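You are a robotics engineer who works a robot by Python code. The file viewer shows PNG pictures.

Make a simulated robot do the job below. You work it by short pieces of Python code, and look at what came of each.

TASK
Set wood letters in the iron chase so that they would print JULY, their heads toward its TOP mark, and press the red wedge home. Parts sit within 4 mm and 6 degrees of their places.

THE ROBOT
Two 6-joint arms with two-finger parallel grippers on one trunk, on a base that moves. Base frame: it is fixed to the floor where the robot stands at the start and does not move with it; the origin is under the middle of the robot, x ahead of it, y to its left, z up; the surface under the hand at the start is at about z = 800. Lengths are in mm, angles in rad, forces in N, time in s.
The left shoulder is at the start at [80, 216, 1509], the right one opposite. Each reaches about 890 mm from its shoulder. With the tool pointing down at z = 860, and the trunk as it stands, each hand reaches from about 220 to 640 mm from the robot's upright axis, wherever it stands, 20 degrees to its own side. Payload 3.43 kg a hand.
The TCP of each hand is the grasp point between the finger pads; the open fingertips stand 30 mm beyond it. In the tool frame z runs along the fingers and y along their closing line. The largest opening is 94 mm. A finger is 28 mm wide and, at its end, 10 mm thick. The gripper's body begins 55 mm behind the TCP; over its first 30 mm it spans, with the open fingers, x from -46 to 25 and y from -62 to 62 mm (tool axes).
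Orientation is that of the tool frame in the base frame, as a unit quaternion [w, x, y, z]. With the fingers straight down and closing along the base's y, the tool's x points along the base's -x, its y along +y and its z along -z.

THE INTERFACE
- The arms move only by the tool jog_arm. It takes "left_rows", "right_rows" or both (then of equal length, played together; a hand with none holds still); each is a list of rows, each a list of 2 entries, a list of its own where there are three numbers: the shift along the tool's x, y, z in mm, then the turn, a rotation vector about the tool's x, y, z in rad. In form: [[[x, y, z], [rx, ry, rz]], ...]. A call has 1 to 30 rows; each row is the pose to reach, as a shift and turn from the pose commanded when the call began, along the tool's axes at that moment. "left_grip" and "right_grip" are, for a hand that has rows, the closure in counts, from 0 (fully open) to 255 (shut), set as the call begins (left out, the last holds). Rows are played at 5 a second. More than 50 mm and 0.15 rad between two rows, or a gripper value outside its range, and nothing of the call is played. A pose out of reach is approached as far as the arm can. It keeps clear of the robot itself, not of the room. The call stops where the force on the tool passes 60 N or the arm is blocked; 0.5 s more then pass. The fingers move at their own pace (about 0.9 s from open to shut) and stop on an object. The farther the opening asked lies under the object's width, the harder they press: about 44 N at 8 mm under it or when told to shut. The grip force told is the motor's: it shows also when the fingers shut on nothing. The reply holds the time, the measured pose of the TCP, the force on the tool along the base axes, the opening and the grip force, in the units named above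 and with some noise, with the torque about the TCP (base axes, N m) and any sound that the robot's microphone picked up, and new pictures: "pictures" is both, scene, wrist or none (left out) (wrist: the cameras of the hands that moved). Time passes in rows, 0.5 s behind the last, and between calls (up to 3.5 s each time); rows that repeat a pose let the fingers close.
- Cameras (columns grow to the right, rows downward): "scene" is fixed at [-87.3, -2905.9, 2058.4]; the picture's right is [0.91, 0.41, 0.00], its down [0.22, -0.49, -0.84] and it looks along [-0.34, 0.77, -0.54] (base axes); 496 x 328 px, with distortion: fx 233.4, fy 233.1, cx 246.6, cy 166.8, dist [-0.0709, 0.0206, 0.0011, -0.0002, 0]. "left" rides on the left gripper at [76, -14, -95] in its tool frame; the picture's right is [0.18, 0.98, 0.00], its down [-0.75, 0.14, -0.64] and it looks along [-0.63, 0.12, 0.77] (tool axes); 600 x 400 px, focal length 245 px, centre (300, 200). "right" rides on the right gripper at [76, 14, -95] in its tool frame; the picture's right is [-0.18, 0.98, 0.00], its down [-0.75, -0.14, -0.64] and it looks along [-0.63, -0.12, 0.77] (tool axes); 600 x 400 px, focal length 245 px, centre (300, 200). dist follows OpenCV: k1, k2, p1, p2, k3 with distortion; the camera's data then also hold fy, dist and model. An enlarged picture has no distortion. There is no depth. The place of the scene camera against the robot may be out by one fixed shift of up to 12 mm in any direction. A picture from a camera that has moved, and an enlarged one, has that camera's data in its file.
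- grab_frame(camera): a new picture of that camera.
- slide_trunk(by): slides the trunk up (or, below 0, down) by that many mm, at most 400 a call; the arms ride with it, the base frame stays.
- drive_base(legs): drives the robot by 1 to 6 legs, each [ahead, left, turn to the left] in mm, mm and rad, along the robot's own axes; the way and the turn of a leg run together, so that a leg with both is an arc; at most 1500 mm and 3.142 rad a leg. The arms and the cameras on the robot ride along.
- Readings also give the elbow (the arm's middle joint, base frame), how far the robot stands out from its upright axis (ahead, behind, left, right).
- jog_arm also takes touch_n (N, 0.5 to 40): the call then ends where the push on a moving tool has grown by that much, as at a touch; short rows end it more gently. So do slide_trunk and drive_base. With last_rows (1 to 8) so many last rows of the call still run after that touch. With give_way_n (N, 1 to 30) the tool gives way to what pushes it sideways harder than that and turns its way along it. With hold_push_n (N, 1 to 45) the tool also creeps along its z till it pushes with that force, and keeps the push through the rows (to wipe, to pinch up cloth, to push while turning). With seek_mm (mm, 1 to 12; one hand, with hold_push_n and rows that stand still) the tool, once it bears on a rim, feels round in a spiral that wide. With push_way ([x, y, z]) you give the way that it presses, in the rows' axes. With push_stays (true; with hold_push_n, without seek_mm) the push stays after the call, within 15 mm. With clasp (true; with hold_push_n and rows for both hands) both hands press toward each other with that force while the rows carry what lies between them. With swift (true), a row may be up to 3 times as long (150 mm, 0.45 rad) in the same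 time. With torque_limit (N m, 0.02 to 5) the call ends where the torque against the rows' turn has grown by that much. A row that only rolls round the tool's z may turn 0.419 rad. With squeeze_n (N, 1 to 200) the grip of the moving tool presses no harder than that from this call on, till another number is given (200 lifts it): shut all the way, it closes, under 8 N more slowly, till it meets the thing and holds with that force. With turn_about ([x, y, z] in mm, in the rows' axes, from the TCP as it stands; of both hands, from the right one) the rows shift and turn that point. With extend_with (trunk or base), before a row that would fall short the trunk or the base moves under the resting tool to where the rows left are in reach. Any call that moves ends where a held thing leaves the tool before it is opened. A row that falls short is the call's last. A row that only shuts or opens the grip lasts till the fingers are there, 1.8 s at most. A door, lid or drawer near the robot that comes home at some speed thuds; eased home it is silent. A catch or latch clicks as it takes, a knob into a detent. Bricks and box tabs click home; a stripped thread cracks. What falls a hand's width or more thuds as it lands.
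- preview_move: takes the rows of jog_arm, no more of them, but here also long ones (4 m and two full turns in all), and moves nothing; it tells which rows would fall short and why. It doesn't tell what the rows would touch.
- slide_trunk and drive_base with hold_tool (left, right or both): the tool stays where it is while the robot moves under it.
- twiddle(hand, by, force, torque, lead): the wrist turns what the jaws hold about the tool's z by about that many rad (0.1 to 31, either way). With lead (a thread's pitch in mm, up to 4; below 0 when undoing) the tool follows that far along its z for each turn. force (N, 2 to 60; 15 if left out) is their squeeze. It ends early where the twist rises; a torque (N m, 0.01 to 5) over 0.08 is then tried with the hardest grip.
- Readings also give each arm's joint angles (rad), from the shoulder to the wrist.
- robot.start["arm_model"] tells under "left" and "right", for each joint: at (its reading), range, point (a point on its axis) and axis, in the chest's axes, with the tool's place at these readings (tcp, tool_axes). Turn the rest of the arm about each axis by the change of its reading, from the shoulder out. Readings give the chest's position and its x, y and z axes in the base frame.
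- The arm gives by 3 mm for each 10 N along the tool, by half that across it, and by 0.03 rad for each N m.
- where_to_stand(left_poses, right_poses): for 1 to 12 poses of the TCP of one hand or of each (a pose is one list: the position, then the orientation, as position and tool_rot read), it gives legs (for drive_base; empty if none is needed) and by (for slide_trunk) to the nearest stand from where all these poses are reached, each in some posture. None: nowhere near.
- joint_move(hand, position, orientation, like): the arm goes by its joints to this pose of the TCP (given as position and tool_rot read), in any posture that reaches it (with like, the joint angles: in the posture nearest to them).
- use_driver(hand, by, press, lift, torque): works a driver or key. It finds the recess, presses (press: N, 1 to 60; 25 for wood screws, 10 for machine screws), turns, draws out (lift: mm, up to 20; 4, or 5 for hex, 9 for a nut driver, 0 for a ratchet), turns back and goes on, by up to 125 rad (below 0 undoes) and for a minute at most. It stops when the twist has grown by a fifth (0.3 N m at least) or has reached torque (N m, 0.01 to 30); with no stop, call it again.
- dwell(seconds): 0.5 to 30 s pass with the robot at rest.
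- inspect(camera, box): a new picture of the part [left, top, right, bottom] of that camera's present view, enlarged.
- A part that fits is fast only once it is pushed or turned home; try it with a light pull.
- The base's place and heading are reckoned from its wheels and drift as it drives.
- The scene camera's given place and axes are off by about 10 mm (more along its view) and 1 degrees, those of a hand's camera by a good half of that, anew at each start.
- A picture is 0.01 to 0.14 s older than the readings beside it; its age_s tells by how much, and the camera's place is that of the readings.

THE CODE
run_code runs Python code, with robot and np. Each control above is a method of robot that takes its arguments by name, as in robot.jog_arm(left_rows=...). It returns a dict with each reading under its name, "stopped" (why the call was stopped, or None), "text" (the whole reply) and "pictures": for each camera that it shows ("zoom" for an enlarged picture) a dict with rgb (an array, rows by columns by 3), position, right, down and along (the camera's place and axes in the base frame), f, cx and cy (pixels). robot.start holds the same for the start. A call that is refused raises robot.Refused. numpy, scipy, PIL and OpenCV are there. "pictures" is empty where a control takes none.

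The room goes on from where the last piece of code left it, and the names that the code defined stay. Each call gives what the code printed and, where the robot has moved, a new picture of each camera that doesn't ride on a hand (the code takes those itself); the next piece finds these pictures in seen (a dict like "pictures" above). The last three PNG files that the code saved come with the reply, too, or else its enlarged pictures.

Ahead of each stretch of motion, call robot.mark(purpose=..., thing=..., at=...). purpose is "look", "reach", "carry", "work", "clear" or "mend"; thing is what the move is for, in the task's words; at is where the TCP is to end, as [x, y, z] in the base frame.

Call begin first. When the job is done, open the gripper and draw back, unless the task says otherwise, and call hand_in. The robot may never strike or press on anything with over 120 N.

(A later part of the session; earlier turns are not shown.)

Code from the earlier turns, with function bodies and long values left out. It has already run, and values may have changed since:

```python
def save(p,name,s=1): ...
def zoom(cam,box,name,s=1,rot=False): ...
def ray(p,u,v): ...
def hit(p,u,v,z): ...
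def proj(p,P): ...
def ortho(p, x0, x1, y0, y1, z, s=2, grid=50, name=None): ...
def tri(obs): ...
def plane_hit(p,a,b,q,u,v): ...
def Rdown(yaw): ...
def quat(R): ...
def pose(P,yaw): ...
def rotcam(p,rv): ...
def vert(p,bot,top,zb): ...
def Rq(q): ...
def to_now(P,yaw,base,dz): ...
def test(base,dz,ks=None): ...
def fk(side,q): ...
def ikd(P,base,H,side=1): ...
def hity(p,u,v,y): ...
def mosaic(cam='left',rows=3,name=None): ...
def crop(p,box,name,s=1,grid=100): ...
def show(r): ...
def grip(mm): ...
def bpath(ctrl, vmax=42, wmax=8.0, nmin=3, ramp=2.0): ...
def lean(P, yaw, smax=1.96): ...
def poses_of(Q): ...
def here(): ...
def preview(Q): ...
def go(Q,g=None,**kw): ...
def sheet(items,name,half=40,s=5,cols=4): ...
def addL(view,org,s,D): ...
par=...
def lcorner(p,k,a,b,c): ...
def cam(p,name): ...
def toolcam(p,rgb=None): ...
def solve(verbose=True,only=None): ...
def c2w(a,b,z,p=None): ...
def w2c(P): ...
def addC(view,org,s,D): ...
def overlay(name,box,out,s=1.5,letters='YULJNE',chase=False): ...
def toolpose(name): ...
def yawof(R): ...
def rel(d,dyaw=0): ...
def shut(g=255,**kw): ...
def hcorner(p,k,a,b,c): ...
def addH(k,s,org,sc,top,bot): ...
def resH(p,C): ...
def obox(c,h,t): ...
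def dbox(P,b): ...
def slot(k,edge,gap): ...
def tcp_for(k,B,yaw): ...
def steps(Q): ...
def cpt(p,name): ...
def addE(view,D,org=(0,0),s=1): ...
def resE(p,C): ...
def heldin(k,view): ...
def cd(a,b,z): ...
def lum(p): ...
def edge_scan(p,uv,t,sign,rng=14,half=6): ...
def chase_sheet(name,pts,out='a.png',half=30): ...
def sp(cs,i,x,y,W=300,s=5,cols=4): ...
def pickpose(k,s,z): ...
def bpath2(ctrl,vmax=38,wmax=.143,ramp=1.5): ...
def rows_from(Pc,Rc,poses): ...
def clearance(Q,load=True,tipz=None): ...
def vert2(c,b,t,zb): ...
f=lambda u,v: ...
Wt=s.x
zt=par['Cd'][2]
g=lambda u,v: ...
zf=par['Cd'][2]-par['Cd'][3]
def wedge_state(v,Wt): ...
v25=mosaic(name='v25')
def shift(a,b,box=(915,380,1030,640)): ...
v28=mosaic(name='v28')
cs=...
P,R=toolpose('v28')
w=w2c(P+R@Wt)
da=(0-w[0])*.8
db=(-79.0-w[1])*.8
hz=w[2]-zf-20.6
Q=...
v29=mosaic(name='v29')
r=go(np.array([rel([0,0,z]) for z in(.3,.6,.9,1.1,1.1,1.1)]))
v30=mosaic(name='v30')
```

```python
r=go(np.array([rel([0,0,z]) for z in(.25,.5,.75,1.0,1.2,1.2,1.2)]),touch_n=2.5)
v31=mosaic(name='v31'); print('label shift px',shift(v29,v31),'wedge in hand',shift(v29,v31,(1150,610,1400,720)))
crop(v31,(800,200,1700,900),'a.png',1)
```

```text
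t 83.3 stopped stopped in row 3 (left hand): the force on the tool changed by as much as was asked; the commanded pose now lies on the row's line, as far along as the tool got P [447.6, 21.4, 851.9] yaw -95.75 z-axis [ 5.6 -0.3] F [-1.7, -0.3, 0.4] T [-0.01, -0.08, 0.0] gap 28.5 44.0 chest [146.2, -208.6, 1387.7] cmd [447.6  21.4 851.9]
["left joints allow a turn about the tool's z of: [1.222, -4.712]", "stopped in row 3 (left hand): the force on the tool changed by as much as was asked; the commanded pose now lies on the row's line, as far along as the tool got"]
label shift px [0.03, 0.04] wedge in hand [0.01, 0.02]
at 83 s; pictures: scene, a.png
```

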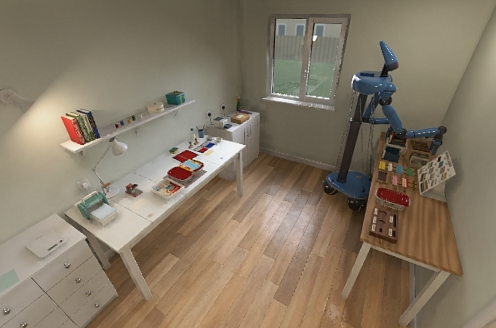

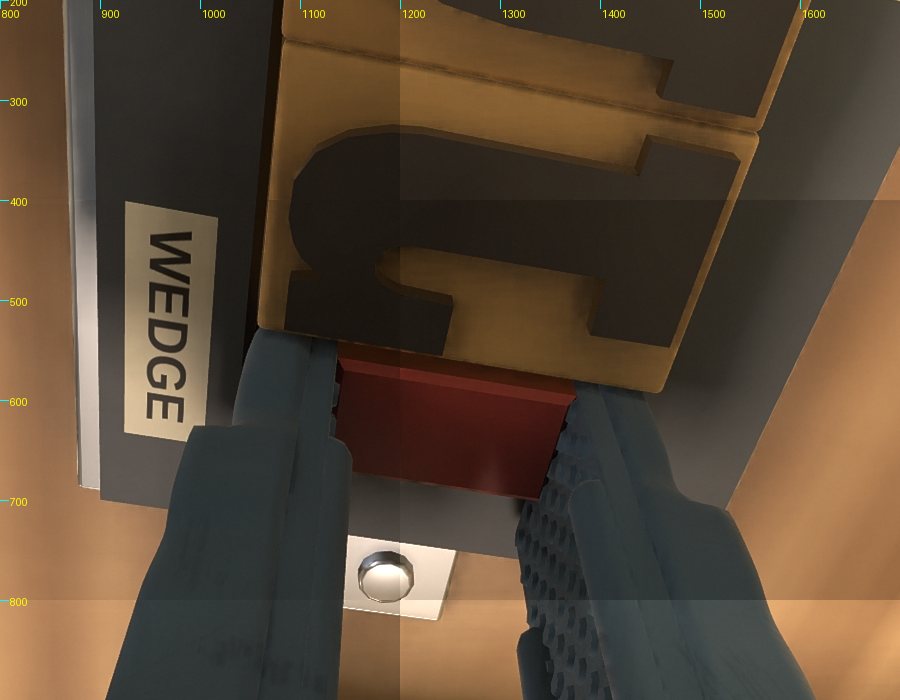

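```python
robot.mark(purpose='clear',thing='red wedge',at=[440,140,945])
r=shut(grip(46))
h0=here()
Q=bpath2([h0,[h0[0],h0[1]-2,885,h0[3]],[h0[0],h0[1]-1,915,h0[3]],[445,70,945,h0[3]],[440,140,945,h0[3]]],vmax=28,ramp=2.5)
print(Q,clearance(Q))
r=go(Q,g=0)
v32=mosaic(name='v32'); v32['r']=r
overlay('v32',(600,0,1900,1100),'a.png',1.1,letters='',chase=True)
ortho(cam(par,'v32'),380,530,-30,240,826,4.5,0,'b.png')
zoom('scene',[370,110,460,170],'c.png',2)
```

```text
t 84.0 stopped None P [447.8, 21.4, 851.6] yaw -95.75 z-axis [ 5.6 -0.3] F [-0.8, 0.1, -0.4] T [-0.01, -0.01, 0.03] gap 45.7 0.1 chest [146.5, -208.6, 1387.7] cmd [447.6  21.4 851.9]
["left joints allow a turn about the tool's z of: [1.222, -4.712]"]
[[447.6  21.1 857.4 -95.7]
 [447.6  20.5 873.8 -95.7]
 [447.4  24.1 900.9 -95.7]
 [446.5  40.3 922.6 -95.7]
 [445.1  64.3 935.5 -95.7]
 [443.4  90.9 941.8 -95.7]
 [441.5 118.1 944.4 -95.7]
 [440.4 134.5 945.  -95.7]
 [440.  140.  945.  -95.7]] {'body-plinth': 46, '-lean': -6}
t 86.2 stopped None P [439.7, 139.7, 944.1] yaw -95.28 z-axis [92.9 52.1] F [-0.9, -0.1, -0.1] T [0.02, 0.01, -0.02] gap 93.9 0.1 chest [146.2, -208.6, 1387.7] cmd [440. 140. 945.]
["left joints allow a turn about the tool's z of: [0.698, -5.236]"]
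c.png (324, 496, 3) {'position': array([  -87.3, -2905.9,  2058.4]), 'right': array([0.9, 0.4, 0. ]), 'down': array([ 0.2, -0.5, -0.8]), 'along': array([-0.3,  0.8, -0.5]), 'f': 1167.9, 'cx': -629.9, 'cy': 304.9, 'age_s': 0.113}
at 86 s; pictures: scene, a.png, b.png, c.png
```

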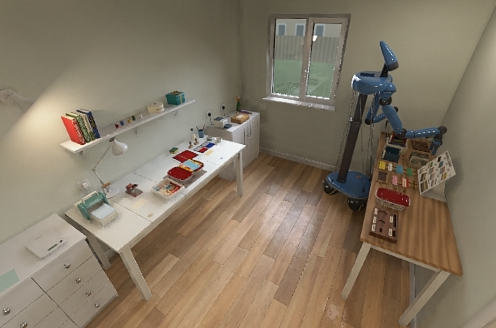

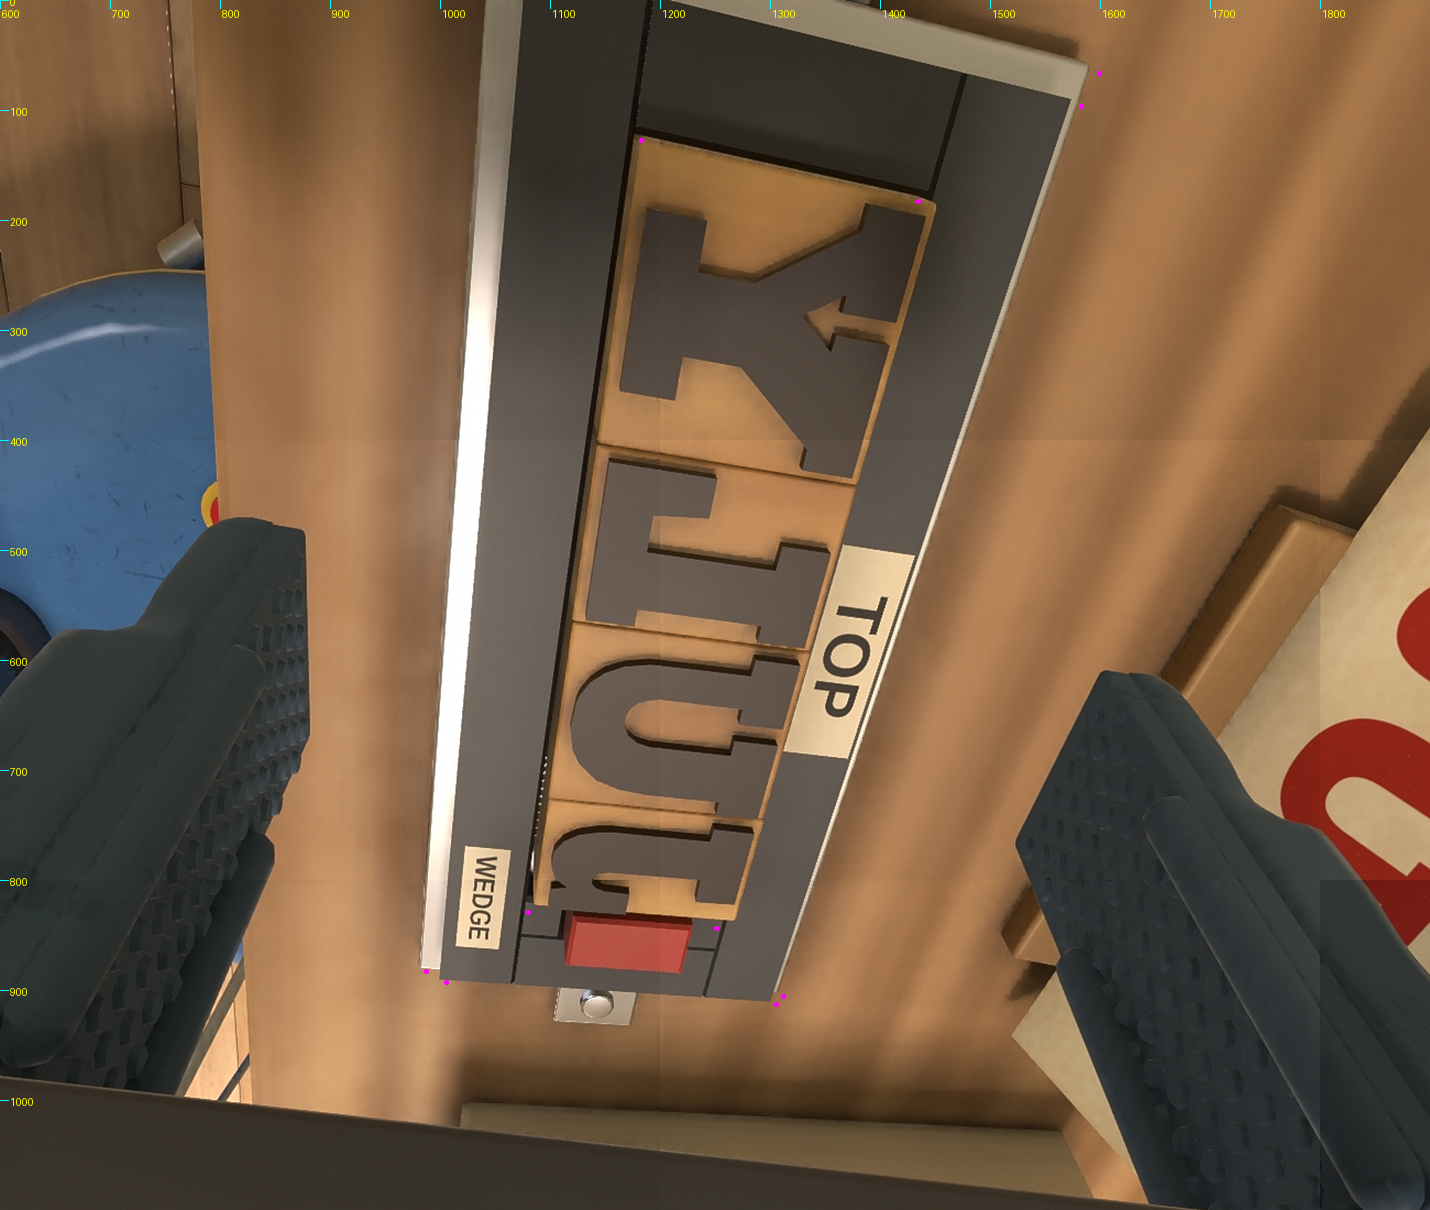

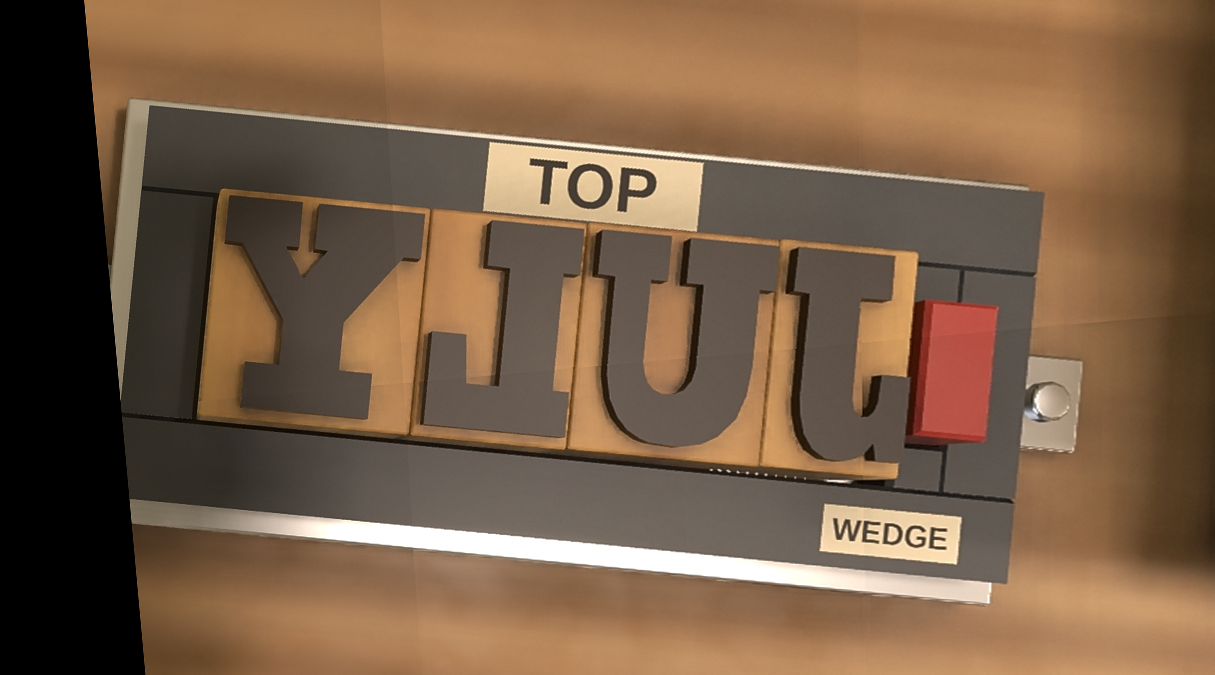

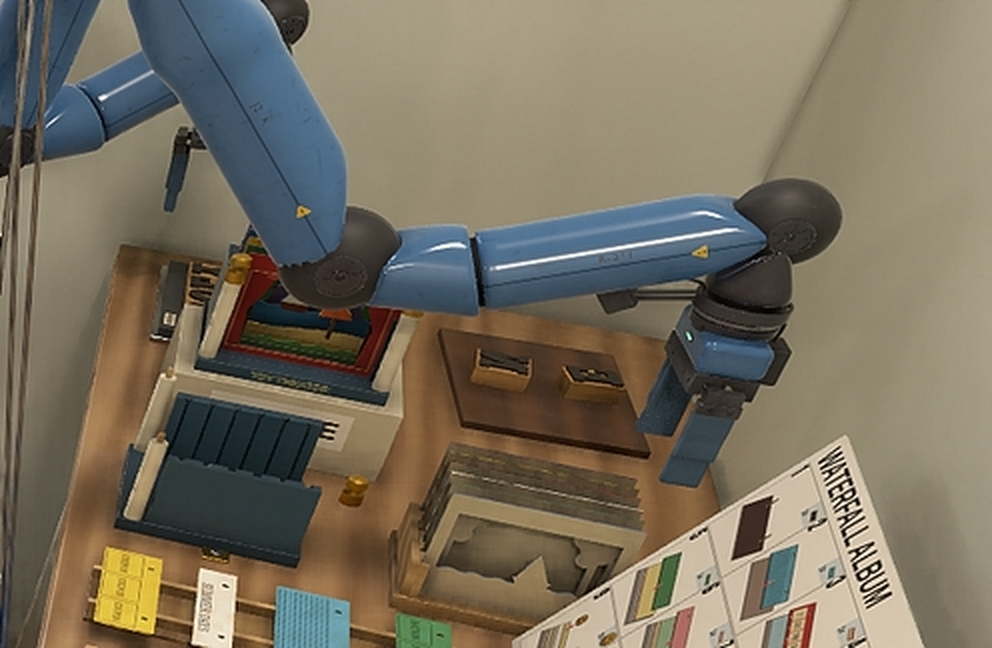

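Request:
hand_in()

```text
Handed in.
```

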